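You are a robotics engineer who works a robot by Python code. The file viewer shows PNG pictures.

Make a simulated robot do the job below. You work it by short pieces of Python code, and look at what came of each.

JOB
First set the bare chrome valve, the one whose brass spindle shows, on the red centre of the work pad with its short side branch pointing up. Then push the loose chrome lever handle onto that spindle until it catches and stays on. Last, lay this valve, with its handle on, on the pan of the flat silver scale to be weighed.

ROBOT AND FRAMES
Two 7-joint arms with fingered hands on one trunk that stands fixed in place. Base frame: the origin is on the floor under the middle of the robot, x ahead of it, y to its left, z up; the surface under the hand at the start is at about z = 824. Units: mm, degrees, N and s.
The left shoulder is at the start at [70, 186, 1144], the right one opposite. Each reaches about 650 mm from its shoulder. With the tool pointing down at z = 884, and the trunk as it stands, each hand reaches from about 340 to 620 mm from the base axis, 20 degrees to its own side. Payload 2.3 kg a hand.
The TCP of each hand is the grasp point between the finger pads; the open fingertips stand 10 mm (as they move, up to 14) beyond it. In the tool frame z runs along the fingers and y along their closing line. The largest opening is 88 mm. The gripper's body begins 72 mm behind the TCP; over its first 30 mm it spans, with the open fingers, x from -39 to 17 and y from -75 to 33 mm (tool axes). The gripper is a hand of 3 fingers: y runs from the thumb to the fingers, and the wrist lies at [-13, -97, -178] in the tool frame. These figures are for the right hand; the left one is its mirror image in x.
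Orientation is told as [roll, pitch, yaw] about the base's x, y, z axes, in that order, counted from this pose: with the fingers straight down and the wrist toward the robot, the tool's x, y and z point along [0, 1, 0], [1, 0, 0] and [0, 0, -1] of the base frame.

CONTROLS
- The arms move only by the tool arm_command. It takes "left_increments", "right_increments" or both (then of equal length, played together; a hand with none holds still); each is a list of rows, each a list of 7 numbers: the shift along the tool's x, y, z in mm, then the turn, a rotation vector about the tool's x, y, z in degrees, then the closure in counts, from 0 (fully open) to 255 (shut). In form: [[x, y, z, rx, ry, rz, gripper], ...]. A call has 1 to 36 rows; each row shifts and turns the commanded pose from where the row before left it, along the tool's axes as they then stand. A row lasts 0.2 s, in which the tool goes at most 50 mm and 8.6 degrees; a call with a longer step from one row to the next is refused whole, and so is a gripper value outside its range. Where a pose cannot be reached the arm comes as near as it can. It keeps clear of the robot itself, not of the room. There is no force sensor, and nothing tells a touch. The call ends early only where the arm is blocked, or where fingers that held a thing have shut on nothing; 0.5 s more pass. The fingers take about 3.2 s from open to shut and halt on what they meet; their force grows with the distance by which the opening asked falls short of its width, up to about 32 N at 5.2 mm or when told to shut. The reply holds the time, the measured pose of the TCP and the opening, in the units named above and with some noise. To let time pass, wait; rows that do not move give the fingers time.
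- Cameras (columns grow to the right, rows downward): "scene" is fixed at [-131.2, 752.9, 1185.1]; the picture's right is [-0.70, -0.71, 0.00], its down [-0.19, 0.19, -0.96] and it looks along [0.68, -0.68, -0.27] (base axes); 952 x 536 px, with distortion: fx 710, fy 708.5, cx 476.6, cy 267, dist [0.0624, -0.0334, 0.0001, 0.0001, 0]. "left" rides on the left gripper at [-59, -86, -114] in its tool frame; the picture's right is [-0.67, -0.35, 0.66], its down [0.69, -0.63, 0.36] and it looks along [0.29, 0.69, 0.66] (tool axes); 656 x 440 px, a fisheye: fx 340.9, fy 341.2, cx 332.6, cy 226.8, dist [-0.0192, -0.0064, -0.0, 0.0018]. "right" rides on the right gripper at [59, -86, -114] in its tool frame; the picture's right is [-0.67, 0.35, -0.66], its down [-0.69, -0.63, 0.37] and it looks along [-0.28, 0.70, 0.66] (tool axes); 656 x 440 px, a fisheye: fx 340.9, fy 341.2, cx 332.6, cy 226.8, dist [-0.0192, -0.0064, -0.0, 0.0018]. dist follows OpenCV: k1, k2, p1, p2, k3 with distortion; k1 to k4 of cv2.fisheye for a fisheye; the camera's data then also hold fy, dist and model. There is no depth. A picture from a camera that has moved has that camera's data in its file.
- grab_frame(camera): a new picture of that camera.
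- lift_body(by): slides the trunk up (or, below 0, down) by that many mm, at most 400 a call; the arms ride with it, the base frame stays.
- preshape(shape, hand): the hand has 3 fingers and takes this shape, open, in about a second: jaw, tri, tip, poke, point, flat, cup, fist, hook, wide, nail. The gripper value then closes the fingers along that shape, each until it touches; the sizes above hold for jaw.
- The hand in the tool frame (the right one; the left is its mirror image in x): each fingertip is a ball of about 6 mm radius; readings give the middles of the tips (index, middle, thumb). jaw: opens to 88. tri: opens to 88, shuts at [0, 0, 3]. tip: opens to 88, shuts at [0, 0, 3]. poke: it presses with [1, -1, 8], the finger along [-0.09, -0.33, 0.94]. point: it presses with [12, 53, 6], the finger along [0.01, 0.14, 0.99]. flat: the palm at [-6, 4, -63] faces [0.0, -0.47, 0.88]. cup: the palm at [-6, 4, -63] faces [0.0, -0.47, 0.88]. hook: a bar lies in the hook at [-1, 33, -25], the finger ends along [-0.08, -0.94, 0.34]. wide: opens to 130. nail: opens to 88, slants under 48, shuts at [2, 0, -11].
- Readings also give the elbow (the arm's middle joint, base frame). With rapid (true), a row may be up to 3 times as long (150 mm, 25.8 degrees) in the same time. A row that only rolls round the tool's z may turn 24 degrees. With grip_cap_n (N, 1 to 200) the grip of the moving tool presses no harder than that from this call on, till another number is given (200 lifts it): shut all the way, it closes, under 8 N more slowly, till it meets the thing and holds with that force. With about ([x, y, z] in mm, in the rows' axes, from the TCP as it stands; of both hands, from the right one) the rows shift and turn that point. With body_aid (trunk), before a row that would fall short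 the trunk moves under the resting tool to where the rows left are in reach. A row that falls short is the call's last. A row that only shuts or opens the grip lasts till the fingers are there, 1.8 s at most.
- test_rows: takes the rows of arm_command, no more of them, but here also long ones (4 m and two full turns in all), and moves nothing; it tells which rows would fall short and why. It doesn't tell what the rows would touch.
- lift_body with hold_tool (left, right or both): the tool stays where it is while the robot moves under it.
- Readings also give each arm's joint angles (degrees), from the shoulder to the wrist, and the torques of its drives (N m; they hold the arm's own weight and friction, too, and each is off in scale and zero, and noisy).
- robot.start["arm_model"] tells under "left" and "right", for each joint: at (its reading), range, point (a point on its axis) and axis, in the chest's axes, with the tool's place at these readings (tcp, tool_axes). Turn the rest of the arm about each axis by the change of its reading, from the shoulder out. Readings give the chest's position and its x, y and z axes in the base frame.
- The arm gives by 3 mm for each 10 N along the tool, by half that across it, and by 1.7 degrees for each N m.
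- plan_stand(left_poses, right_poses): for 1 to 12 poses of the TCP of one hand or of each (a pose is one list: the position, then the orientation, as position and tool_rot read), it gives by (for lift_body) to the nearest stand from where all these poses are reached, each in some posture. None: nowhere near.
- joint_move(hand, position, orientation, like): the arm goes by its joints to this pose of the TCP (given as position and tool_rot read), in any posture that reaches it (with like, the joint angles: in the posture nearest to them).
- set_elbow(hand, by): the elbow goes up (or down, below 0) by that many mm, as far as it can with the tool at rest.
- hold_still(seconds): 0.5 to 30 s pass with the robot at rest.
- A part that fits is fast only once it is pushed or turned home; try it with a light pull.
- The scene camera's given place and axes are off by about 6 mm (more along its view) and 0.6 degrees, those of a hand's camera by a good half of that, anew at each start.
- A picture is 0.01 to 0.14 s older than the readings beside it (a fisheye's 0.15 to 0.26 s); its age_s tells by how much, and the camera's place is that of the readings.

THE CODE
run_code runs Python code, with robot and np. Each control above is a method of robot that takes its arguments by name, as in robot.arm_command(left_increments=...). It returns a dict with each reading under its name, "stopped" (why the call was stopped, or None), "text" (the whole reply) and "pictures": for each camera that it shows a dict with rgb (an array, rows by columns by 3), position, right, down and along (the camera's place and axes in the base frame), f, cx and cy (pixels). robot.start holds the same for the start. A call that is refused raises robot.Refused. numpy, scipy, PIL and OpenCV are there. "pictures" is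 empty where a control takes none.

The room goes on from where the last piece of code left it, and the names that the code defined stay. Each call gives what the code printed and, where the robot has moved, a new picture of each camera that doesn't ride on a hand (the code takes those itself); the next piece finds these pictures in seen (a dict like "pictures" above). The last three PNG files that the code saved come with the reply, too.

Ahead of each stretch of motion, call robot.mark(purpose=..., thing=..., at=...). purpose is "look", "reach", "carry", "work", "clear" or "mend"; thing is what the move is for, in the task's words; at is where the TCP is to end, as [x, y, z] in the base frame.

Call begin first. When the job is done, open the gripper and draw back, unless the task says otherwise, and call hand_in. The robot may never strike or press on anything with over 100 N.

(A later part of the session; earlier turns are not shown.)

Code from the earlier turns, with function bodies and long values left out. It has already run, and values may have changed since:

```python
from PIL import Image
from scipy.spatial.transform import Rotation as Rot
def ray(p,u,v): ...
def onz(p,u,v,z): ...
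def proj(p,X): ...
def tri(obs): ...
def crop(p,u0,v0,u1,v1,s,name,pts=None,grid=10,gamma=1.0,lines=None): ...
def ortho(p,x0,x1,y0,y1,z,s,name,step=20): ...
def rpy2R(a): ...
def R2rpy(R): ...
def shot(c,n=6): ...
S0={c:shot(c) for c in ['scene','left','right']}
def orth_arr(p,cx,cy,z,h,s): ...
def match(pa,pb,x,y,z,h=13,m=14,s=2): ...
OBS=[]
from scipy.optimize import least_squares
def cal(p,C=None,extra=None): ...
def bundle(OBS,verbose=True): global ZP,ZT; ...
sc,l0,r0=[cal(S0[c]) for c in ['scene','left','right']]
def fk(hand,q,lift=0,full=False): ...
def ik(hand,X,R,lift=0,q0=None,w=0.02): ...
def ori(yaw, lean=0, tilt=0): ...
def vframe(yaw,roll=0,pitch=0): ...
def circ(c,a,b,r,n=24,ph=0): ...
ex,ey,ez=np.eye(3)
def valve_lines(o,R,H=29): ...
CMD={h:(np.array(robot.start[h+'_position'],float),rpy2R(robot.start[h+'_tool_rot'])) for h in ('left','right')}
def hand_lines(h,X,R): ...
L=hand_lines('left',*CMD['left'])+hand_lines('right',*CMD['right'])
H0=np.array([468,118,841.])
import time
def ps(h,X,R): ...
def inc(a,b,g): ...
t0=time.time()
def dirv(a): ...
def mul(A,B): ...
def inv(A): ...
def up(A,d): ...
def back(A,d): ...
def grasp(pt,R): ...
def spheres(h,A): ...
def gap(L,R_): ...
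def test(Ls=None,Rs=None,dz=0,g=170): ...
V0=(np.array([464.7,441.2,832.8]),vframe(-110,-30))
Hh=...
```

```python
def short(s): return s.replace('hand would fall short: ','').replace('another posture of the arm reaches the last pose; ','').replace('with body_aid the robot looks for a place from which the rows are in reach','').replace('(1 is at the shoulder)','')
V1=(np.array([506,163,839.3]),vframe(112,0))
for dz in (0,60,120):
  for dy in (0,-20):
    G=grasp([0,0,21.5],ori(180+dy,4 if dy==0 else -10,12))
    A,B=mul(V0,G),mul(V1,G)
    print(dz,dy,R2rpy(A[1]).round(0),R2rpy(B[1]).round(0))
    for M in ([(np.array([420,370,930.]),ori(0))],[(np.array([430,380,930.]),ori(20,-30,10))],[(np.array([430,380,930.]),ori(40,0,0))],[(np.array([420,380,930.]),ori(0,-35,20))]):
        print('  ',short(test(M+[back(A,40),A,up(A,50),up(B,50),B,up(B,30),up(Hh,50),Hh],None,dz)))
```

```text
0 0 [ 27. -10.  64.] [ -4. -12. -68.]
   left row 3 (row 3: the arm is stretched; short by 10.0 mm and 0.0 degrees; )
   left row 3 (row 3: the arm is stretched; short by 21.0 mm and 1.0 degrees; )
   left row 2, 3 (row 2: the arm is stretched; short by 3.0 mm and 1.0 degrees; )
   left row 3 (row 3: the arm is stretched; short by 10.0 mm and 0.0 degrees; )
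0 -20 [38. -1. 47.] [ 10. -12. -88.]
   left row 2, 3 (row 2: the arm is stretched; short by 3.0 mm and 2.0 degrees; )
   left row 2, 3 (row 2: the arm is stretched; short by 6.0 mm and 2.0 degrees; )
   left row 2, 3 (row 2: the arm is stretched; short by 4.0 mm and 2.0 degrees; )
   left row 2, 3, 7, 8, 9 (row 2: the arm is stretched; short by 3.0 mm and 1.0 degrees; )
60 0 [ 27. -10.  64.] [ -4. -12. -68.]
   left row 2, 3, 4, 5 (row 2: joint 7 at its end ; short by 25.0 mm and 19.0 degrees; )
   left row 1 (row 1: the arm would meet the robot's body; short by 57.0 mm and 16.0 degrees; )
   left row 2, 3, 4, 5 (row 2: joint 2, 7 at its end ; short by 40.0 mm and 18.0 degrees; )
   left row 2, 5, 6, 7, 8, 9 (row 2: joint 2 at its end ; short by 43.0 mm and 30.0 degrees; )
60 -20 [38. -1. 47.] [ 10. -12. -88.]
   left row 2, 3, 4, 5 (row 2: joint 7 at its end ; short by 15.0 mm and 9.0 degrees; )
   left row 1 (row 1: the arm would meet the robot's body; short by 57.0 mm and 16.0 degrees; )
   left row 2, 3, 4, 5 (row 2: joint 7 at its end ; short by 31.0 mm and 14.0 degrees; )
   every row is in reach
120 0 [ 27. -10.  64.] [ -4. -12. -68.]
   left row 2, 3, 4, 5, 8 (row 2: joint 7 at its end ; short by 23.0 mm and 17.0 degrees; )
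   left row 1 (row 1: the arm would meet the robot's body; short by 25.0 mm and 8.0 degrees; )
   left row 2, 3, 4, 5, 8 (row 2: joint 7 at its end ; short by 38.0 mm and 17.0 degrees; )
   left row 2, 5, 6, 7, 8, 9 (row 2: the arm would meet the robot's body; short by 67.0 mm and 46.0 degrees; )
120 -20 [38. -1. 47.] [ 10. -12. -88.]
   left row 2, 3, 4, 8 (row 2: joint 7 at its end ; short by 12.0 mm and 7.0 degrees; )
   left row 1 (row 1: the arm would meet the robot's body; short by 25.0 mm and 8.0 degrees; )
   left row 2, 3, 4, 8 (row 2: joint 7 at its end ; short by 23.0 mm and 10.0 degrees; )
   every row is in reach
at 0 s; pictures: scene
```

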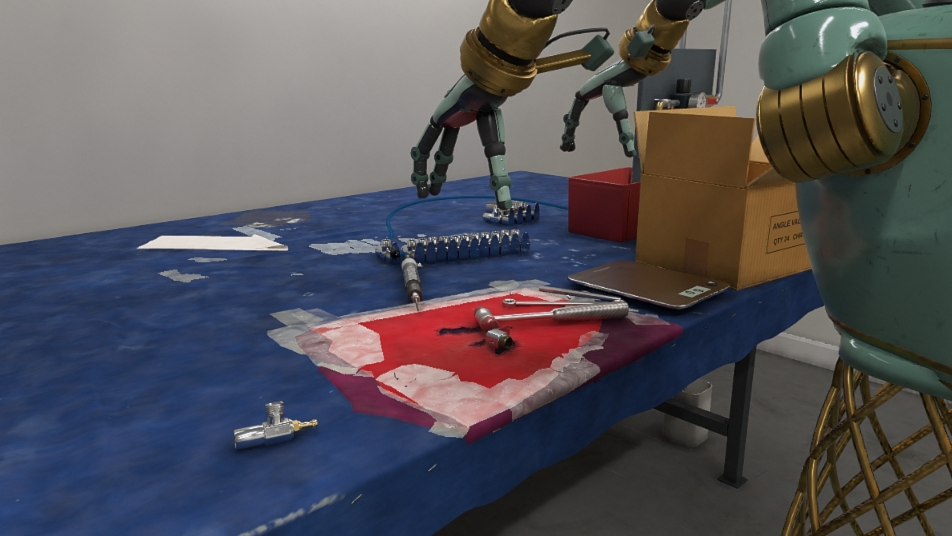

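```python
G=grasp([0,0,21.5],ori(170,-3,12))
A,B=mul(V0,G),mul(V1,G)
M=(np.array([420,380,930.]),ori(0,-35,20))
Lseq=[M,back(A,40),A,up(A,50),up(B,50),B,up(B,30),up(Hh,50),Hh,up(Hh,50)]
print(short(test(Lseq,None,80)))
for dz in (80,):
 for t0_,t1_,tl in ((20,-10,15),(-5,25,-5)):
  for lean in (-35,-45):
   for phi2,o2 in ((112,(506,163)),(112,(485,135)),(95,(475,125))):
    V2=(np.array([*o2,839.3]),vframe(phi2))
    Rg=mul(V1,grasp([-25,0,2],ori(-90,lean,t0_))); Rh=mul(V2,grasp([-25,0,3],ori(-90,lean,t1_)))
    Lp=mul(V2,grasp([75,0,0],ori(-90,-3,tl))); Li=mul(V2,grasp([33,0,0],ori(-90,-3,tl)))
    Lw=mul(V1,grasp([100,0,40],ori(-90,-3,tl)))
    print(dz,t0_,lean,phi2,o2,'gap',gap(Li,Rh),short(test(Lseq[-3:]+[Lw,None,None,Lp,Li],[None]*3+[None,back(Rg,50),Rg,Rh,None],dz)))
    print('    ',[ (ik(h,T[0]-[4.5,0,0],T[1],-dz)[0].round(0)) for h,T in (('right',Rg),('right',Rh),('left',Li))])
```

```text
every row is in reach
80 20 -35 112 (506, 163) gap (np.float64(44.1), [18, 18]) left row 8 (row 8: the arm would meet the robot's body; short by 17.0 mm and 0.0 degrees; )
right row 7, 8 (row 7: joint 2 at its end ; short by 1.0 mm and 10.0 degrees; no clear posture reaches the last pose from here; it does with the tool turned by [6.0, -24.0, -17.0] degrees about the base axes; )
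     [array([  78.,    2.,   75.,   56.,   54.,    6., -108.]), array([  80.,  -19.,   93.,   12.,  110.,   46., -167.]), array([126.,  -3.,   8., 107.,  47.,  40., -26.])]
80 20 -35 112 (485, 135) gap (np.float64(44.1), [18, 18]) left row 8 (row 8: the arm would meet the robot's body; short by 39.0 mm and 0.0 degrees; )
     [array([  78.,    2.,   75.,   56.,   54.,    6., -108.]), array([  80.,   -6.,   93.,   34.,  104.,   47., -157.]), array([127.,  -1.,  17., 112.,  51.,  50., -30.])]
80 20 -35 95 (475, 125) gap (np.float64(44.1), [18, 18]) every row is in reach
     [array([  78.,    2.,   75.,   56.,   54.,    6., -108.]), array([ 97.,   4.,  60.,  71.,  88.,  26., -94.]), array([130.,  -5.,   6., 117.,  21.,  41., -12.])]
80 20 -45 112 (506, 163) gap (np.float64(46.0), [5, 5]) left row 8 (row 8: the arm would meet the robot's body; short by 19.0 mm and 0.0 degrees; )
right row 7, 8 (row 7: the arm is stretched; short by 1.0 mm and 13.0 degrees; no clear posture reaches the last pose from here; it does with the tool turned by [5.0, -21.0, -21.0] degrees about the base axes; )
     [array([ 83.,  -3.,  53.,  46.,  64., -17., -92.]), array([  74.,  -16.,  120.,   15.,   92.,   47., -169.]), array([126.,  -3.,   8., 107.,  47.,  40., -26.])]
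80 20 -45 112 (485, 135) gap (np.float64(46.0), [5, 5]) left row 8 (row 8: the arm would meet the robot's body; short by 40.0 mm and 0.0 degrees; )
     [array([ 83.,  -3.,  53.,  46.,  64., -17., -92.]), array([  74.,   -3.,  102.,   34.,  107.,   47., -163.]), array([127.,  -1.,  17., 112.,  51.,  50., -30.])]
80 20 -45 95 (475, 125) gap (np.float64(46.0), [5, 5]) every row is in reach
     [array([ 83.,  -3.,  53.,  46.,  64., -17., -92.]), array([ 96.,   8.,  57.,  74.,  82.,  14., -84.]), array([130.,  -5.,   6., 117.,  21.,  41., -12.])]
80 -5 -35 112 (506, 163) gap (np.float64(35.3), [5, 5]) left row 8 (row 8: the arm would meet the robot's body; short by 30.0 mm and 0.0 degrees; )
right row 5, 6 (row 5: the arm is stretched; short by 14.0 mm and 3.0 degrees; )
     [array([  77.,  -18.,  109.,   15.,   93.,   45., -169.]), array([  70.,    4.,   88.,   59.,   36.,    8., -107.]), array([127.,   2.,   7.,  90., -71., -22.,  86.])]
80 -5 -35 112 (485, 135) gap (np.float64(35.3), [5, 5]) left row 8 (row 8: the arm would meet the robot's body; short by 38.0 mm and 0.0 degrees; )
right row 5, 6 (row 5: the arm is stretched; short by 14.0 mm and 3.0 degrees; )
     [array([  77.,  -18.,  109.,   15.,   93.,   45., -169.]), array([  66.,   15.,   92.,   75.,   25.,   14., -100.]), array([129.,  -0.,  11.,  97., -81., -25., 100.])]
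80 -5 -35 95 (475, 125) gap (np.float64(35.3), [5, 5]) right row 5, 6 (row 5: the arm is stretched; short by 14.0 mm and 3.0 degrees; )
     [array([  77.,  -18.,  109.,   15.,   93.,   45., -169.]), array([ 81.,  13.,  68.,  93.,  -6.,  46., -42.]), array([131.,   0.,   8.,  99., -91., -13.,  95.])]
80 -5 -45 112 (506, 163) gap (np.float64(42.9), [5, 5]) left row 8 (row 8: the arm would meet the robot's body; short by 32.0 mm and 0.0 degrees; )
right row 5, 6, 7, 8 (row 5: joint 7 at its end ; short by 14.0 mm and 3.0 degrees; )
     [array([  71.,  -13.,  119.,   22.,   91.,   44., -169.]), array([  79.,   -1.,   59.,   48.,   69.,  -17., -108.]), array([127.,   2.,   7.,  90., -71., -22.,  86.])]
80 -5 -45 112 (485, 135) gap (np.float64(42.9), [5, 5]) left row 8 (row 8: the arm would meet the robot's body; short by 40.0 mm and 0.0 degrees; )
right row 5, 6, 7, 8 (row 5: joint 7 at its end ; short by 14.0 mm and 3.0 degrees; )
     [array([  71.,  -13.,  119.,   22.,   91.,   44., -169.]), array([  71.,   14.,   81.,   66.,   60.,   -5., -120.]), array([129.,  -0.,  11.,  97., -81., -25., 100.])]
80 -5 -45 95 (475, 125) gap (np.float64(42.9), [5, 5]) right row 5, 6 (row 5: joint 7 at its end ; short by 14.0 mm and 3.0 degrees; )
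     [array([  71.,  -13.,  119.,   22.,   91.,   44., -169.]), array([ 73.,  18.,  74.,  90., -21.,  35., -34.]), array([131.,   0.,   8.,  99., -91., -13.,  95.])]
at 0 s; pictures: scene
```

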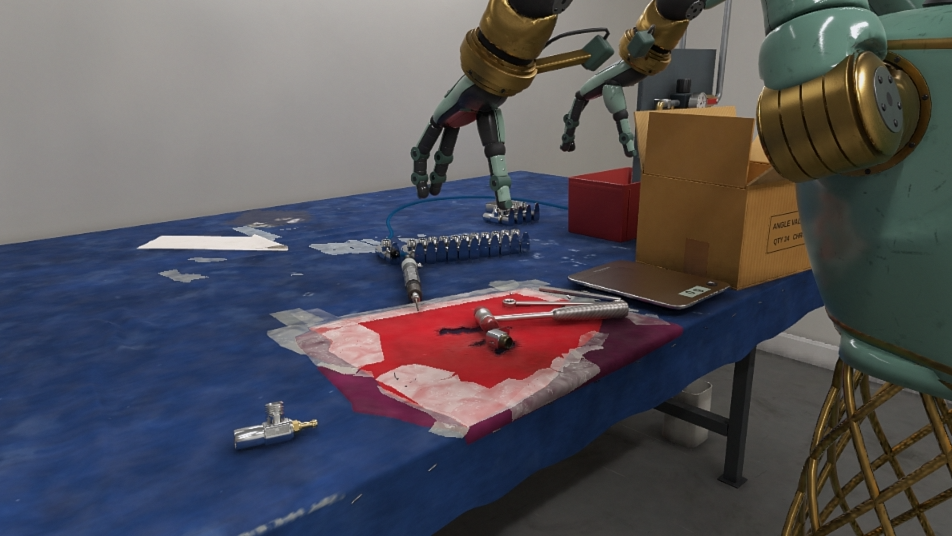

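```python
dz=80
for t0_,t1_,tl in ((20,-10,0),(15,-15,0),(20,-10,6)):
  for lean in (-30,-40,-50):
   for phi2,o2 in ((95,(478,135)),(85,(478,135)),(75,(480,135))):
    V2=(np.array([*o2,839.3]),vframe(phi2))
    Rg=mul(V1,grasp([-25,0,2],ori(-90,lean,t0_))); Rh=mul(V2,grasp([-25,0,3],ori(-90,lean,t1_)))
    Lp=mul(V2,grasp([75,0,0],ori(-90,-3,tl))); Li=mul(V2,grasp([25,0,0],ori(-90,-3,tl)))
    Lw=mul(V2,grasp([130,0,40],ori(-90,-3,tl)))
    print(t0_,tl,lean,phi2,'gap',gap(Li,Rh),short(test(Lseq[-3:]+[Lw,None,None,Lp,Li],[None]*3+[None,back(Rg,50),Rg,Rh,None],dz)),[ (ik(h,T[0]-[4.5,0,0],T[1],-dz)[0].round(0)[5]) for h,T in (('right',Rg),('right',Rh),('left',Li))])
```

```text
20 0 -30 95 gap (np.float64(6.5), [5, 5]) left row 8 (row 8: the arm would meet the robot's body; short by 9.0 mm and 0.0 degrees; ) [np.float64(14.0), np.float64(33.0), np.float64(8.0)]
20 0 -30 85 gap (np.float64(6.5), [5, 5]) every row is in reach [np.float64(14.0), np.float64(39.0), np.float64(11.0)]
20 0 -30 75 gap (np.float64(6.5), [5, 5]) every row is in reach [np.float64(14.0), np.float64(48.0), np.float64(13.0)]
20 0 -40 95 gap (np.float64(4.4), [5, 5]) left row 8 (row 8: the arm would meet the robot's body; short by 11.0 mm and 0.0 degrees; ) [np.float64(-8.0), np.float64(20.0), np.float64(8.0)]
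20 0 -40 85 gap (np.float64(4.4), [5, 5]) every row is in reach [np.float64(-8.0), np.float64(33.0), np.float64(11.0)]
20 0 -40 75 gap (np.float64(4.4), [5, 5]) every row is in reach [np.float64(-8.0), np.float64(42.0), np.float64(13.0)]
20 0 -50 95 gap (np.float64(11.8), [5, 5]) left row 8 (row 8: the arm would meet the robot's body; short by 13.0 mm and 0.0 degrees; ) [np.float64(-25.0), np.float64(13.0), np.float64(8.0)]
20 0 -50 85 gap (np.float64(11.8), [5, 5]) every row is in reach [np.float64(-25.0), np.float64(31.0), np.float64(11.0)]
20 0 -50 75 gap (np.float64(11.8), [5, 5]) every row is in reach [np.float64(-25.0), np.float64(41.0), np.float64(13.0)]
15 0 -30 95 gap (np.float64(16.9), [2, 5]) left row 8 (row 8: the arm would meet the robot's body; short by 11.0 mm and 0.0 degrees; ) [np.float64(10.0), np.float64(41.0), np.float64(8.0)]
15 0 -30 85 gap (np.float64(16.9), [2, 5]) every row is in reach [np.float64(10.0), np.float64(39.0), np.float64(11.0)]
15 0 -30 75 gap (np.float64(16.9), [2, 5]) every row is in reach [np.float64(10.0), np.float64(46.0), np.float64(13.0)]
15 0 -40 95 gap (np.float64(16.9), [5, 5]) left row 8 (row 8: the arm would meet the robot's body; short by 9.0 mm and 0.0 degrees; ) [np.float64(-11.0), np.float64(27.0), np.float64(8.0)]
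15 0 -40 85 gap (np.float64(16.9), [5, 5]) every row is in reach [np.float64(-11.0), np.float64(29.0), np.float64(11.0)]
15 0 -40 75 gap (np.float64(16.9), [5, 5]) every row is in reach [np.float64(-11.0), np.float64(40.0), np.float64(13.0)]
15 0 -50 95 gap (np.float64(21.4), [5, 5]) left row 8 (row 8: the arm would meet the robot's body; short by 11.0 mm and 0.0 degrees; ) [np.float64(-25.0), np.float64(19.0), np.float64(8.0)]
15 0 -50 85 gap (np.float64(21.4), [5, 5]) every row is in reach [np.float64(-25.0), np.float64(27.0), np.float64(11.0)]
15 0 -50 75 gap (np.float64(21.4), [5, 5]) every row is in reach [np.float64(-25.0), np.float64(39.0), np.float64(13.0)]
20 6 -30 95 gap (np.float64(17.6), [2, 5]) left row 8 (row 8: the arm would meet the robot's body; short by 24.0 mm and 0.0 degrees; ) [np.float64(14.0), np.float64(33.0), np.float64(20.0)]
20 6 -30 85 gap (np.float64(17.6), [2, 5]) every row is in reach [np.float64(14.0), np.float64(39.0), np.float64(21.0)]
20 6 -30 75 gap (np.float64(17.6), [2, 5]) every row is in reach [np.float64(14.0), np.float64(48.0), np.float64(23.0)]
20 6 -40 95 gap (np.float64(19.6), [5, 5]) left row 8 (row 8: the arm would meet the robot's body; short by 25.0 mm and 0.0 degrees; ) [np.float64(-8.0), np.float64(20.0), np.float64(20.0)]
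20 6 -40 85 gap (np.float64(19.6), [5, 5]) every row is in reach [np.float64(-8.0), np.float64(33.0), np.float64(21.0)]
20 6 -40 75 gap (np.float64(19.6), [5, 5]) every row is in reach [np.float64(-8.0), np.float64(42.0), np.float64(23.0)]
20 6 -50 95 gap (np.float64(23.7), [5, 5]) left row 8 (row 8: the arm would meet the robot's body; short by 30.0 mm and 0.0 degrees; ) [np.float64(-25.0), np.float64(13.0), np.float64(20.0)]
20 6 -50 85 gap (np.float64(23.7), [5, 5]) every row is in reach [np.float64(-25.0), np.float64(31.0), np.float64(21.0)]
20 6 -50 75 gap (np.float64(23.7), [5, 5]) every row is in reach [np.float64(-25.0), np.float64(41.0), np.float64(23.0)]
at 0 s; pictures: scene
```

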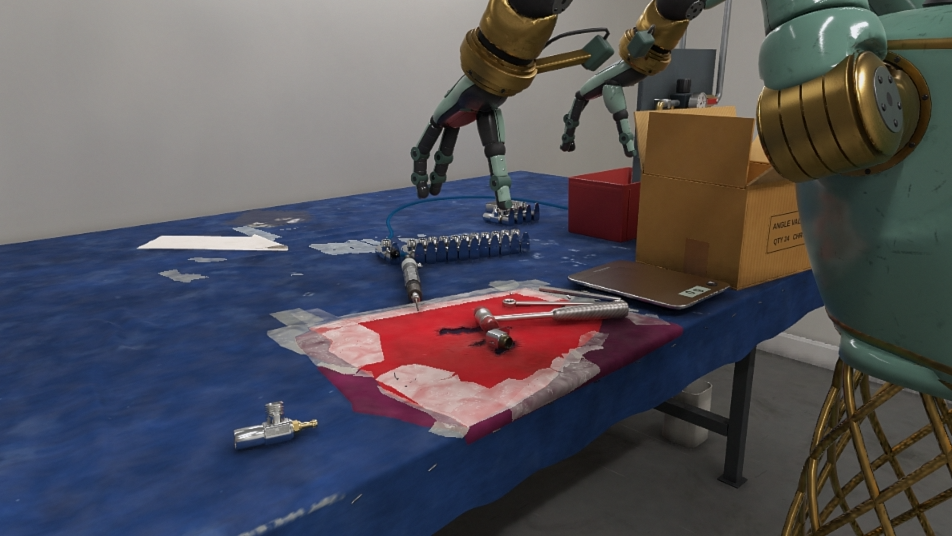

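```python
def lerp(a,b,t):
    rv=Rot.from_matrix(a[1].T@b[1]).as_rotvec()
    return (a[0]+(np.array(b[0],float)-a[0])*t,a[1]@Rot.from_rotvec(rv*t).as_matrix())
def dist(a,b): return np.linalg.norm(a[0]-b[0]),np.degrees(Rot.from_matrix(a[1].T@b[1]).magnitude())
def path(W,v=35,w=7,blend=0.5,n=None):
    D=[W[0]]
    for i in range(1,len(W)):
        if i<len(W)-1:
            p=lerp(W[i],W[i-1],blend);q=lerp(W[i],W[i+1],blend); s=D[-1]
            D+=[lerp(s,p,t) for t in np.linspace(0,1,11)[1:]]
            D+=[lerp(lerp(p,W[i],t),lerp(W[i],q,t),t) for t in np.linspace(0,1,21)[1:]]
        else:
            s=D[-1]; D+=[lerp(s,W[i],t) for t in np.linspace(0,1,11)[1:]]
    c=np.concatenate([[0],np.cumsum([max(d[0]/v,d[1]/w)+1e-9 for d in (dist(a,b) for a,b in zip(D,D[1:]))])])
    n=n or int(np.ceil(c[-1]+2))
    k=np.arange(n); sp=np.minimum(1,np.minimum((k+1)/2.5,(n-k)/3.)); s=np.cumsum(sp)/sp.sum()*c[-1]
    out=[]
    for x in s:
        j=min(np.searchsorted(c,x),len(c)-1); out.append(lerp(D[j-1],D[j],min(1,(x-c[j-1])/(c[j]-c[j-1]))))
    out[-1]=W[-1]
    return out
GR={'left':0,'right':0}
def mkrows(h,poses,g):
    g=GR[h] if g is None else g
    gs=list(g) if np.ndim(g) else list(np.linspace(GR[h],g,len(poses)+1)[1:])
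    a=CMD[h]; rows=[]
    for b,x in zip(poses,gs): rows.append(inc(a,b,round(x))); a=b
    return rows
def meas(r,h): return (np.array(r[h+'_position'],float),rpy2R(r[h+'_tool_rot']))
def report(r,hs=('left','right')):
    print('t',r['t'],'stopped',r['stopped'],'chest',r['chest position'])
    for h in hs:
        m=meas(r,h); print(h,m[0],r[h+'_tool_rot'],'err',(m[0]-CMD[h][0]).round(1),np.degrees(Rot.from_matrix(m[1]@CMD[h][1].T).as_rotvec()).round(1),'w',r[h+'_width'],'\n  tips',r[h+'_fingertips'],'\n  q',r[h+'_joint angles'],'tq',r[h+'_joint torques'])
def go(L=None,R=None,gl=None,gr=None,**kw):
    global last
    a={}
    if L is not None: a['left_increments']=mkrows('left',L,gl)
    if R is not None: a['right_increments']=mkrows('right',R,gr)
    t=robot.test_rows(**a)['text']
    if 'every row is in reach' not in t: print('NOT MOVED:',t); raise RuntimeError('unreachable')
    last=robot.arm_command(**a,**kw)
    for h,Ps in (('left',L),('right',R)):
        if Ps is not None: CMD[h]=Ps[-1]; GR[h]=a[h+'_increments'][-1][6]
    report(last,[h for h in ('left','right') if h+'_increments' in a])
    if last['stopped']: print(last['text'])
    return last
wL=np.array([13,-97,-178.])
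for yw,ln,tl in ((155,-10,12),(155,-14,12),(155,-14,9),(155,-18,10),(150,-16,9),(150,-20,9)):
    G=grasp([0,0,20],ori(yw,ln,tl)); A,B=mul(V0,G),mul((V1[0],vframe(112,-3)),G)
    M=(np.array([410,390,950.]),ori(0,-40,20))
    print((yw,ln,tl),(G[1]@wL).round(0),R2rpy(A[1]).round(0),R2rpy(B[1]).round(0),[ik('left',T[0]-[4.5,0,0],T[1],-80)[0].round(0) for T in (A,B)], 'low',(spheres('left',A)[0][:,2]-spheres('left',A)[1])[:13].min().round(0))
    print('   ',short(test([M,back(A,50),A,up(A,50),up(B,50),B,up(B,30),up(Hh,50),Hh],None,80)))
    print('   ',short(test(path([up(CMD['left'],-80),M,back(A,50)])+[A,up(A,50),up(B,50),B,up(B,30),up(Hh,50),Hh],None,80)))
```

```text
(155, -10, 12) [127. -39. 154.] [37.  2. 42.] [ 13. -11. -94.] [array([106.,  12., -12.,  50., -53., -48.,  50.]), array([ 103.,    7.,  -23.,   43., -109.,   82.,   45.])] low 896.0
    every row is in reach
    left row 7 (row 7: the arm would meet the robot's body; short by 12.0 mm and 3.0 degrees; )
(155, -14, 12) [132. -28. 152.] [41.  2. 42.] [ 17. -11. -94.] [array([103.,  11., -12.,  46., -53., -52.,  48.]), array([ 107.,    7.,  -21.,   53., -108.,   77.,   37.])] low 887.0
    every row is in reach
    left row 7 (row 7: the arm would meet the robot's body; short by 24.0 mm and 7.0 degrees; )
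(155, -14, 9) [125. -25. 159.] [41.  4. 44.] [ 17.  -8. -93.] [array([ 99.,  13., -10.,  37., -49., -58.,  41.]), array([ 109.,    5.,  -21.,   55., -109.,   75.,   36.])] low 891.0
    left row 2 (row 2: the arm is stretched; short by 3.0 mm and 1.0 degrees; )
    left row 6, 14 (row 6: the arm would meet the robot's body; short by 9.0 mm and 3.0 degrees; )
(155, -18, 10) [132. -14. 154.] [45.  3. 43.] [ 21.  -9. -93.] [array([ 97.,  11., -10.,  33., -51., -60.,  40.]), array([ 112.,    6.,  -19.,   62., -107.,   71.,   29.])] low 880.0
    left row 2 (row 2: the arm would meet the robot's body; short by 73.0 mm and 32.0 degrees; )
    left row 6, 14 (row 6: the arm would meet the robot's body; short by 10.0 mm and 3.0 degrees; )
(150, -16, 9) [125. -30. 157.] [42.  6. 39.] [ 19.  -7. -98.] [array([102.,  13., -10.,  42., -51., -54.,  38.]), array([ 107.,    6.,  -22.,   51., -110.,   78.,   34.])] low 892.0
    every row is in reach
    left row 7 (row 7: the arm would meet the robot's body; short by 22.0 mm and 6.0 degrees; )
(150, -20, 9) [131. -19. 154.] [46.  6. 39.] [ 23.  -7. -98.] [array([ 99.,  12., -10.,  37., -51., -57.,  36.]), array([ 111.,    6.,  -20.,   59., -108.,   74.,   26.])] low 883.0
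    left row 2 (row 2: the arm is stretched; short by 5.0 mm and 2.0 degrees; )
    left row 7, 14 (row 7: the arm would meet the robot's body; short by 24.0 mm and 7.0 degrees; )
at 0 s; pictures: scene
```

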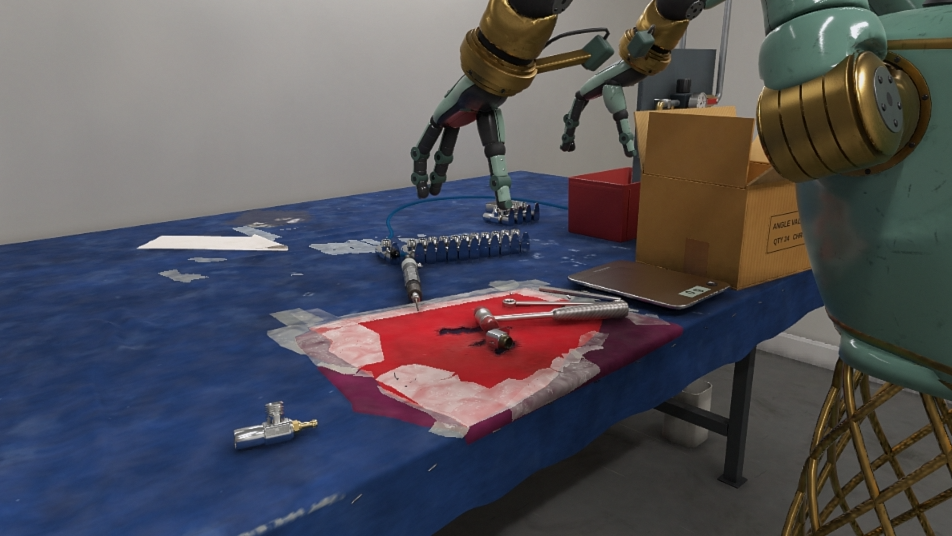

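```python
G=grasp([0,0,20],ori(153,-12,11.5)); A,B=mul(V0,G),mul((V1[0],vframe(112,-3)),G)
for dz in (70,):
 for pos in ([420,380,930],[440,390,930],[440,410,945]):
  for o in ((0,-20,10),(-5,-25,15),(0,-30,15),(-10,-30,10),(10,-20,15),(0,-35,20)):
    M=(np.array(pos,float),ori(*o))
    pp=path([up(CMD['left'],-dz),M,back(A,50)])
    print(pos,o,len(pp),short(test(pp+[A,up(A,50),up(B,50),B,up(B,30),up(Hh,50),Hh],None,dz)))
```

```text
[420, 380, 930] (0, -20, 10) 12 every row is in reach
[420, 380, 930] (-5, -25, 15) 13 every row is in reach
[420, 380, 930] (0, -30, 15) 13 every row is in reach
[420, 380, 930] (-10, -30, 10) 13 every row is in reach
[420, 380, 930] (10, -20, 15) 12 every row is in reach
[420, 380, 930] (0, -35, 20) 14 every row is in reach
[440, 390, 930] (0, -20, 10) 13 every row is in reach
[440, 390, 930] (-5, -25, 15) 13 every row is in reach
[440, 390, 930] (0, -30, 15) 13 every row is in reach
[440, 390, 930] (-10, -30, 10) 13 every row is in reach
[440, 390, 930] (10, -20, 15) 12 every row is in reach
[440, 390, 930] (0, -35, 20) 14 every row is in reach
[440, 410, 945] (0, -20, 10) 13 every row is in reach
[440, 410, 945] (-5, -25, 15) 13 every row is in reach
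[440, 410, 945] (0, -30, 15) 13 every row is in reach
[440, 410, 945] (-10, -30, 10) 13 every row is in reach
[440, 410, 945] (10, -20, 15) 12 every row is in reach
[440, 410, 945] (0, -35, 20) 14 every row is in reach
at 0 s; pictures: scene
```

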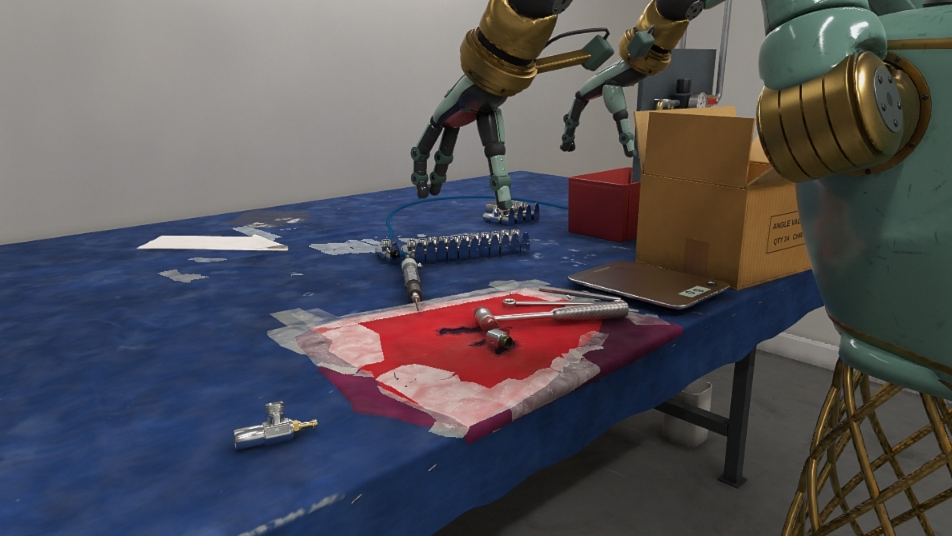

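```python
def mark(p,t,X): robot.mark(purpose=p,thing=t,at=[round(float(v),1) for v in X])
mark('reach','bare chrome valve',A[0])
r=robot.lift_body(by=-70)
for h in CMD: CMD[h]=up(CMD[h],-70)
report(r)
S1={c:shot(c,3) for c in ['scene','left','right']}
M=(np.array([435,390,930.]),ori(0,-28,14))
go(L=path([CMD['left'],M,back(A,45)],v=30,w=6),gl=120)
S2={c:shot(c,4) for c in ['scene','left']}
crop(S2['left'],0,0,656,440,2,'a.png',grid=50)
```

```text
t 1.4 stopped None chest [3.0, 0.9, 1075.9]
left [349.6 290.1 995.6] [0.0, 0.2, -0.1] err [-1.3 -2.2 -0.3] [ 0.   0.1 -0.1] w 87.6 
  tips [[-5.0, 48.9, 1.6], [8.5, 49.5, 3.1], [-0.1, -49.7, 1.7]] 
  q [159.3, -16.3, -50.1, 127.6, -100.9, 49.4, 83.9] tq [2.93, -0.3, -0.58, -1.3, 0.5, -0.01, -0.01]
right [ 429.9  -24.6 1007.6] [-0.1, 0.0, 0.0] err [-0.5 -0.3 -0.1] [-0.1  0.   0. ] w 87.7 
  tips [[5.5, 48.2, 2.5], [-8.9, 50.3, 2.5], [-0.3, -50.1, 0.6]] 
  q [144.0, 9.7, 52.7, 99.9, 103.4, 54.4, -99.7] tq [4.71, 1.3, 1.6, -2.26, -0.3, -0.16, 0.02]
t 4.8 stopped None chest [6.6, 1.4, 1073.4]
left [494.8 415.9 885.8] [38.3, 2.7, 40.8] err [-0.3 -0.5 -1.8] [-0.  -0.2 -0.1] w 45.0 
  tips [[-5.0, 28.4, 2.5], [8.7, 28.9, 2.1], [0.2, -29.2, 1.3]] 
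  q [103.2, 4.2, -27.0, 40.2, -27.7, -52.3, 34.6] tq [6.98, -0.84, -0.85, -1.38, -0.48, 0.14, 0.0]
at 5 s; pictures: scene, a.png
```

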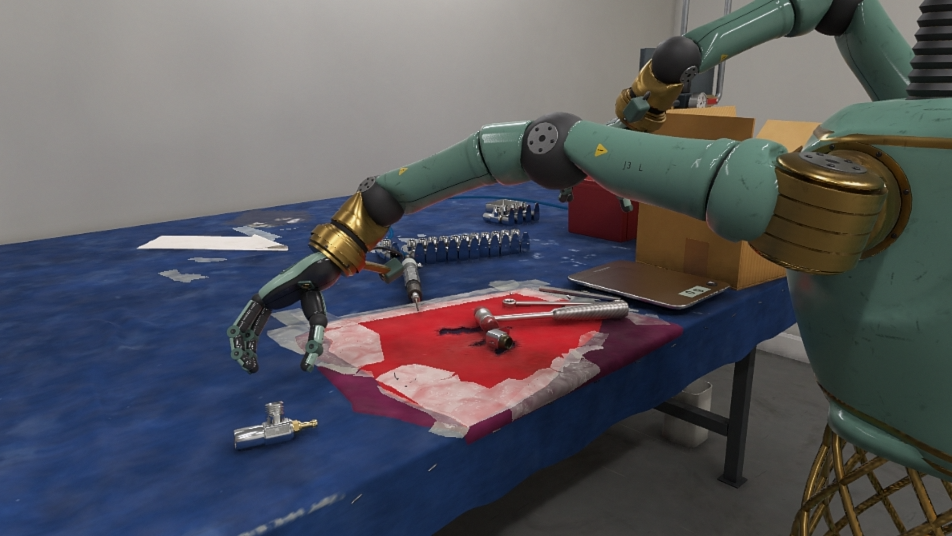

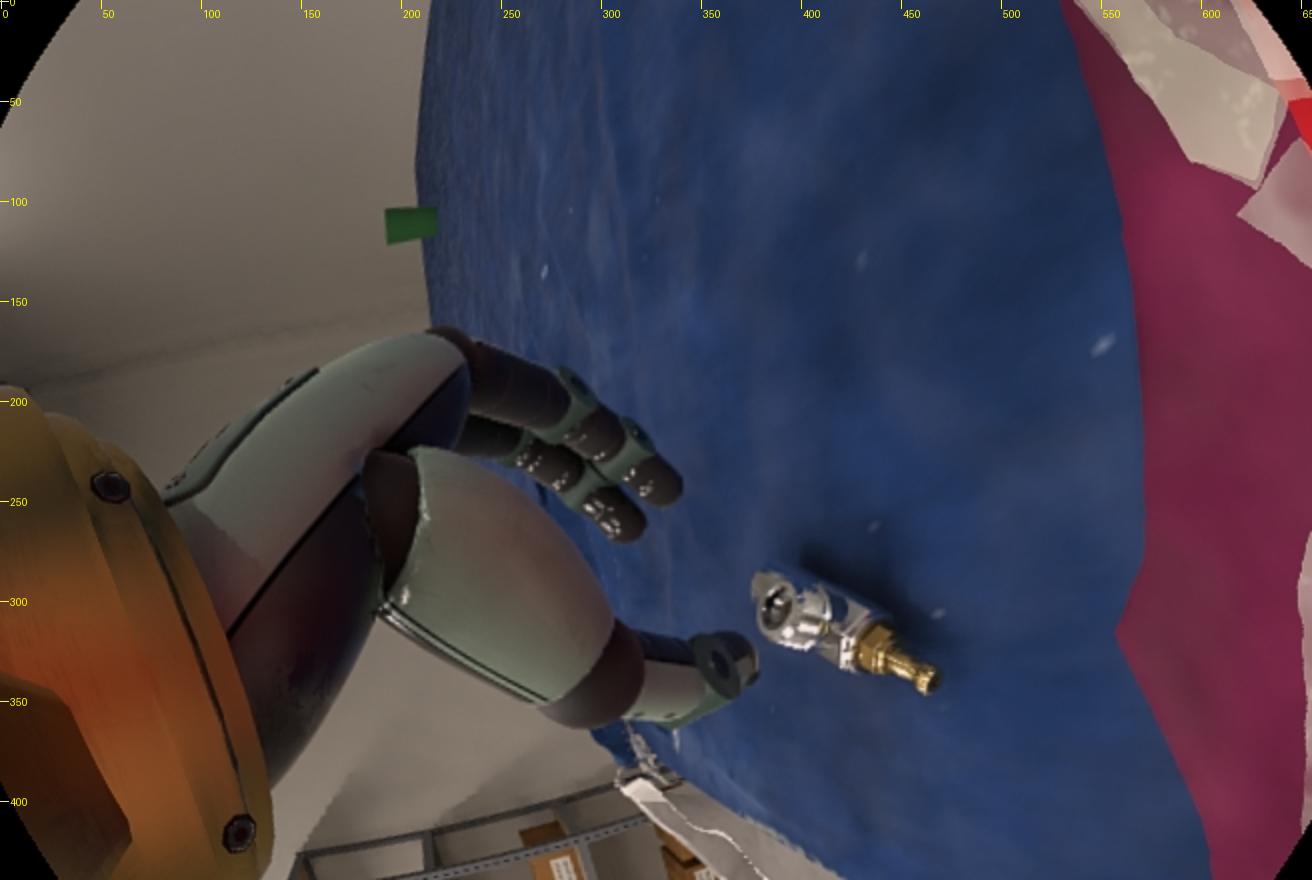

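```python
def addobs(p,thr=0.93,h=11):
    n=0
    for t,X,ob in OBS:
        if t==2 or any(o[0] is p for o in ob): continue
        ref,u,v=ob[0]; cr=cal(ref); Y=onz(cr,u,v,X[2])
        m=match(cr,cal(p),Y[0],Y[1],X[2],h=h,m=6)
        if m and m[0]>thr: ob.append((p,*m[1])); n+=1
    return n
def newpt(ref,u,v,t,others,thr=0.9,h=9):
    z=ZP if t==1 else ZT; cr=cal(ref); X=onz(cr,u,v,z); ob=[(ref,u,v)]
    for p in others:
        m=match(cr,cal(p),X[0],X[1],z,h=h,m=6)
        if m and m[0]>thr: ob.append((p,*m[1]))
    if len(ob)>1: OBS.append((t,X,ob))
    return X.round(0),len(ob)
for p in (S1['left'],S1['right'],S2['left']): print(addobs(p))
for u,v in ((430,129),(271,135),(436,262),(468,306),(595,79),(619,106)):
    print(newpt(S2['left'],u,v,0,[S0['scene'],S0['left'],S1['left'],S0['right']],0.85))
bundle(OBS)
sc,l0,l1,l2=cal(S0['scene']),cal(S0['left']),cal(S1['left']),cal(S2['left'])
L=valve_lines(*V0,H=28)
crop(l2,365,270,485,360,10,'a.png')
crop(l2,365,270,485,360,10,'b.png',lines=[proj(l2,l) for l in L])
def tipc(r,h):
    m=meas(r,h); return np.array(r[h+'_fingertips'])@m[1].T+m[0]
def balls(p,C,r=6):
    out=[]
    for c in C:
        d=c-p['position']; d/=np.linalg.norm(d); a=np.cross(d,p['down']); a/=np.linalg.norm(a); out.append(proj(p,circ(c,a,np.cross(d,a),r)))
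    return out
s2=dict(sc); s2['rgb']=S2['scene']['rgb']
a=crop(l2,280,210,400,360,5,'c.png',lines=balls(l2,tipc(last,'left')))
b=crop(s2,220,310,340,460,5,'c.png',lines=balls(s2,tipc(last,'left')))
Image.fromarray(np.hstack([np.array(a),np.array(b)])).save('c.png')
```

```text
25
18
2
(array([565., 403., 823.]), 4)
(array([709., 732., 823.]), 1)
(array([494., 428., 823.]), 2)
(array([468., 407., 823.]), 1)
(array([546., 306., 823.]), 5)
(array([534., 301., 823.]), 5)
scene [-2.07 -0.52  6.71 -0.18  0.03 -0.24] [1.73 1.42 1.99 0.11 0.15 0.12]
left [ 0.3  -0.54 -2.59 -0.13  0.06 -0.08] [1.18 1.2  0.99 0.12 0.11 0.11]
right [-0.63 -0.78  2.23 -0.03  0.15  0.09] [1.6  1.43 1.27 0.12 0.13 0.12]
zt,zp 822.4738326529688 826.8097508295348 [1.15647489 1.1492794 ]
left 33 rms 0.16 [-0.01 -0.29  0.08  0.03 -0.03  0.  ]
right 25 rms 0.14 [-0.36 -0.13  0.23  0.01  0.01 -0.06]
scene 32 rms 0.27 [-0.03 -0.01  0.03 -0.01  0.   -0.02]
left 27 rms 0.18 [ 0.5   0.45 -0.22 -0.04  0.09  0.02]
right 18 rms 0.2 [ 0.32  0.1  -0.19 -0.02  0.03  0.09]
left 6 rms 0.08 [-0.47 -0.14  0.09 -0.03 -0.04 -0.04]
at 5 s; pictures: a.png, b.png, c.png
```

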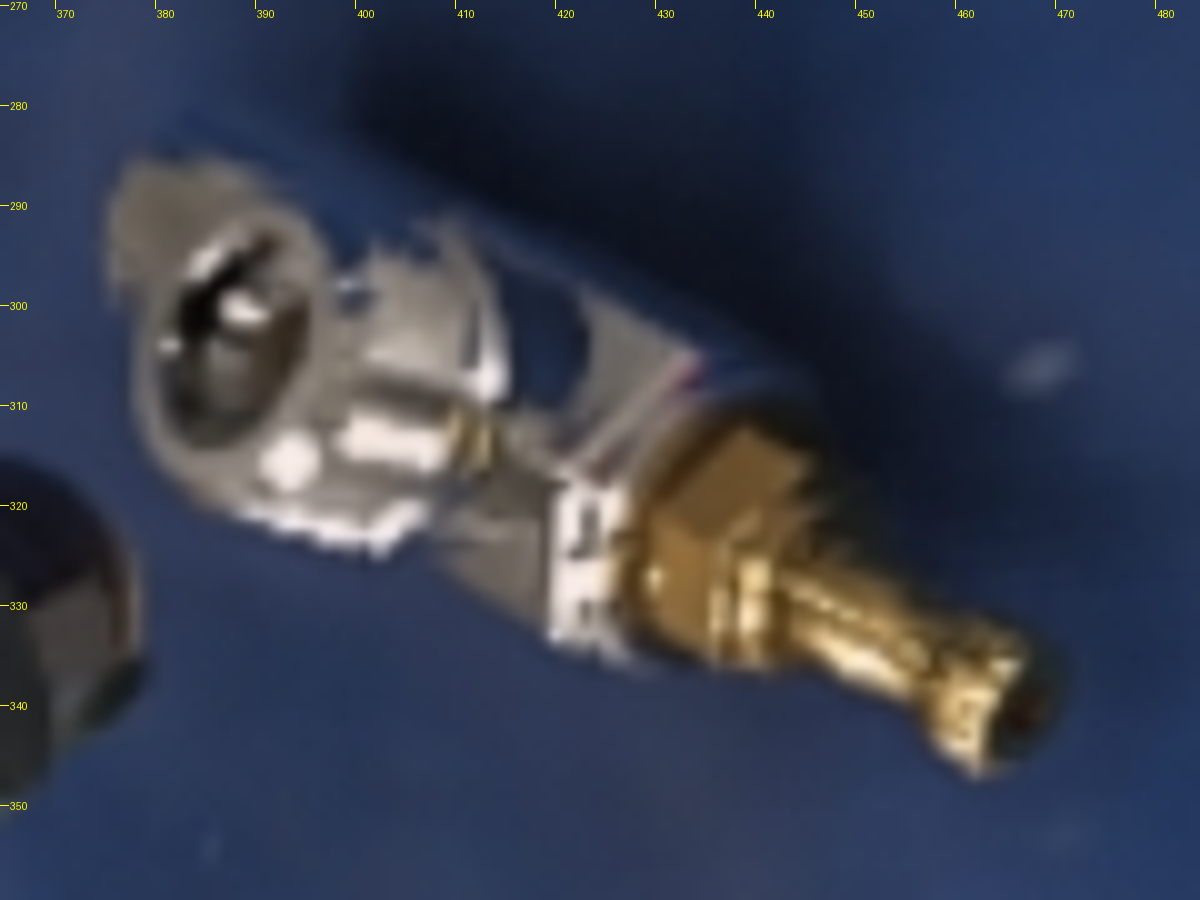

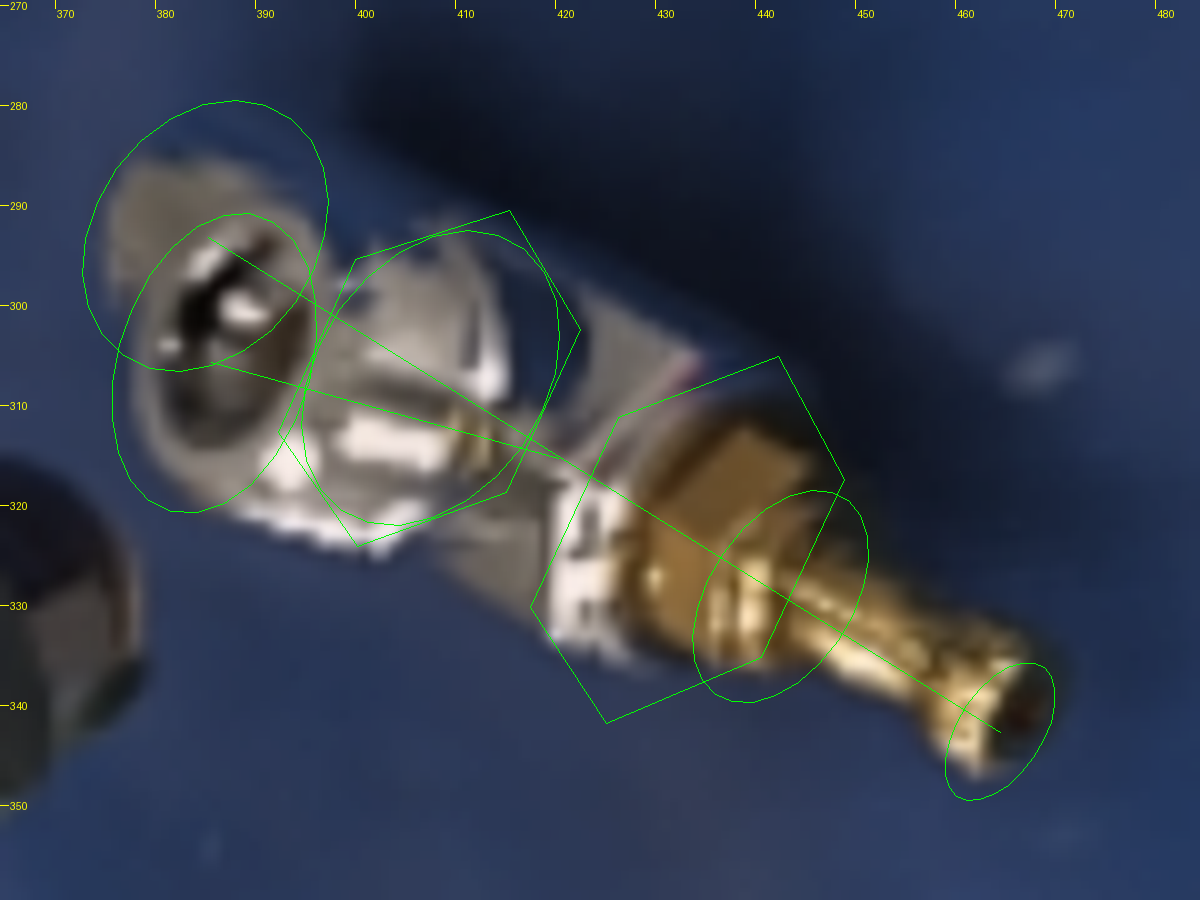

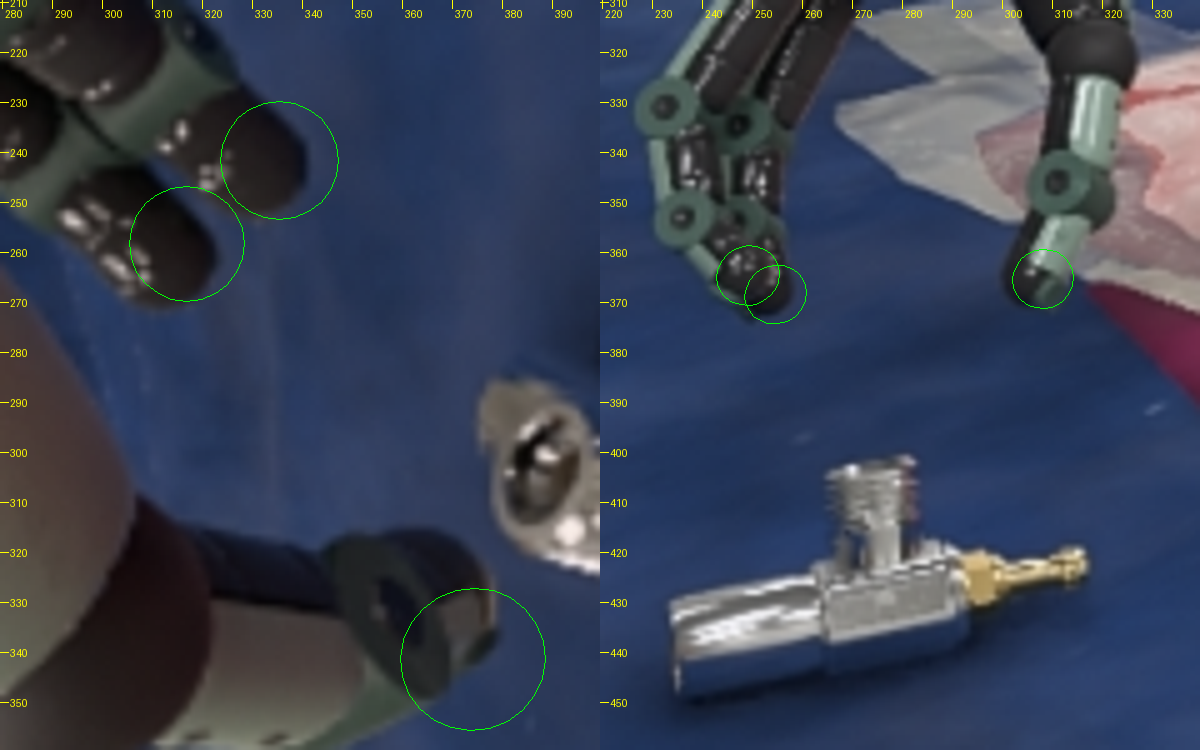

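```python
def resv(x):
    V=(x[:3],vframe(x[3],x[4])); T=lambda p:V[0]+V[1]@np.array(p)
    r=[proj(l2,T([x[5],0,0]))[0]-[466,340.5],proj(sc,T([x[5],0,0]))[0]-[316.5,422.3],(proj(l0,T([x[5],0,0]))[0]-[369,327])*.6,
       proj(l2,T([0,0,x[6]]))[0]-[387.5,304.3],proj(sc,T([0,0,x[6]]))[0]-[273.5,402.3],(proj(l0,T([0,0,x[6]]))[0]-[332.5,321])*.6,
       proj(sc,T([x[7],0,0]))[0]-[234.5,439],(proj(l2,T([x[7],0,0]))[0]-[386.8,292])*.5]
    return np.concatenate(r)
s=least_squares(resv,[*V0[0],-110,-30,39,28,-40]); print(s.x.round(2),s.fun.round(1))
V0=(s.x[:3],vframe(s.x[3],-30))
def valve_lines(o,R,H=27):
    L=[circ([x,0,0],ey,ez,r) for x,r in [(-40.5,9.3),(-13,9.3),(13,9),(19.5,6.3),(38.5,3.9)]]
    L+=[circ([x,0,0],ez,ey,11,6) for x in (-12.5,11.5)]
    L+=[circ([0,0,z],ex,ey,8.5) for z in (H,17)]
    L+=[np.array([[-40.5,0,0],[38.5,0,0]]),np.array([[0,0,0],[0,0,H]])]
    return [l@R.T+o for l in L]
L=valve_lines(*V0)
crop(l2,365,270,485,360,8,'a.png',lines=[proj(l2,l) for l in L])
crop(sc,220,385,330,465,9,'b.png',lines=[proj(sc,l) for l in L])
print(tri([(l2,329.5,241.5),(s2,252,366.5)]),tri([(l2,364,330),(s2,306,365)]))
m=meas(last,'left')
print(m[1].T@(tri([(l2,329.5,241.5),(s2,252,366.5)])[0]-m[0]),m[1].T@(tri([(l2,364,330),(s2,306,365)])[0]-m[0]))
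G=(np.array([0,0,19.5])-2*ori(153,-12,11.5)[:,2],ori(153,-12,11.5))
for w in (29,14): print((np.array([[-5,w,2.5],[8.7,w,2.3],[0,-w,1.5]])@G[1].T+G[0]).round(1))
```

```text
[ 465.34  439.92  832.01 -109.91  -30.07   38.2    28.05  -40.3 ] [ 0.1  0.1 -0.3 -0.1  0.2  0.   0.2 -0.1 -0.1 -0.4  0.   0.6  0.  -0.  -0.   0. ]
(array([518.49005625, 434.68449431, 881.77836911]), [0.1134388773084791, 0.11343887730854986]) (array([476.29908649, 399.08751384, 887.1852728 ]), [2.046723023784721, 2.0467230237848786])
[-2.59649419 30.3633418   1.25506946] [ -0.37276764 -25.02823737  -0.55753996]
[[-23.4  17.3  23.8]
 [-28.9   5.1  26.8]
 [ 25.5 -12.9  14.2]]
[[-10.3  10.6  20.8]
 [-15.8  -1.5  23.8]
 [ 12.4  -6.2  17.2]]
at 5 s; pictures: a.png, b.png
```

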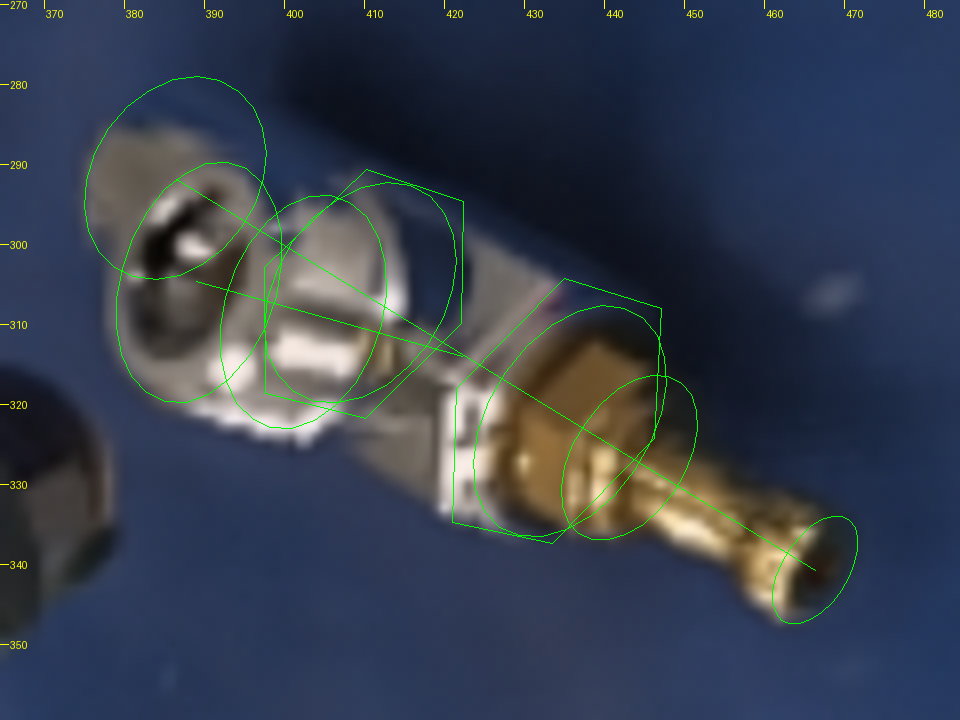

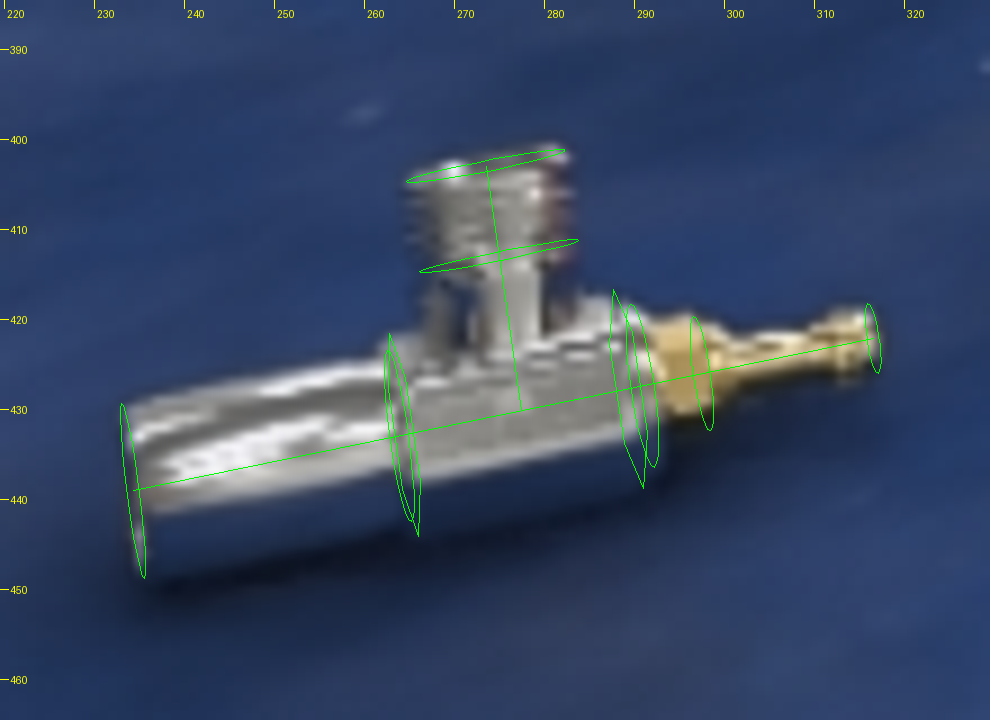

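```python
Rg_=ori(153,-12,11.5)
G=(np.array([0,0,19.3])-Rg_@np.array([1.5,1.2,2]),Rg_)
A=mul(V0,G)
OFF={'left':np.array([-0.3,-0.5,-1.6]),'right':np.zeros(3)}
def cm(h,T): return (T[0]-OFF[h],T[1])
mark('reach','bare chrome valve',A[0])
go(L=path([CMD['left'],cm('left',A)],v=12),gl=155)
def view(hand,box,s,name,models=(),sbox=None,ss=5,n=3,tips=True):
    p0=shot(hand,n); p=cal(p0)
    Ls=[l for m in models for l in m]
    a=crop(p,*box,s,name,lines=[proj(p,l) for l in Ls]+(balls(p,tipc(last,hand)) if tips and hand!='scene' else []),grid=10)
    return p0
S3={'left':view('left',(270,220,420,360),6,'a.png',[valve_lines(*V0,H=28)]),'scene':view('scene',(215,355,335,465),7,'b.png',[valve_lines(*V0,H=28)])}
print(((tipc(last,'left')-V0[0])@V0[1]).round(1))
```

```text
t 7.3 stopped None chest [6.5, 1.4, 1073.4]
left [473.4 432.5 851.6] [38.3, 2.6, 40.8] err [-2.  -2.   0.6] [ 0.  -0.3 -0.2] w 35.1 
  tips [[-4.7, 22.5, 3.3], [9.2, 22.5, 2.3], [0.9, -24.7, 2.1]] 
  q [102.4, 3.7, -29.9, 51.8, -29.1, -40.9, 40.5] tq [6.21, -0.2, -1.0, -1.45, -0.38, 0.08, -0.02]
[[-14.4  12.9  22.5]
 [-19.8   0.6  26.3]
 [ 24.8 -13.1  15.1]]
at 7 s; pictures: scene, a.png, b.png
```

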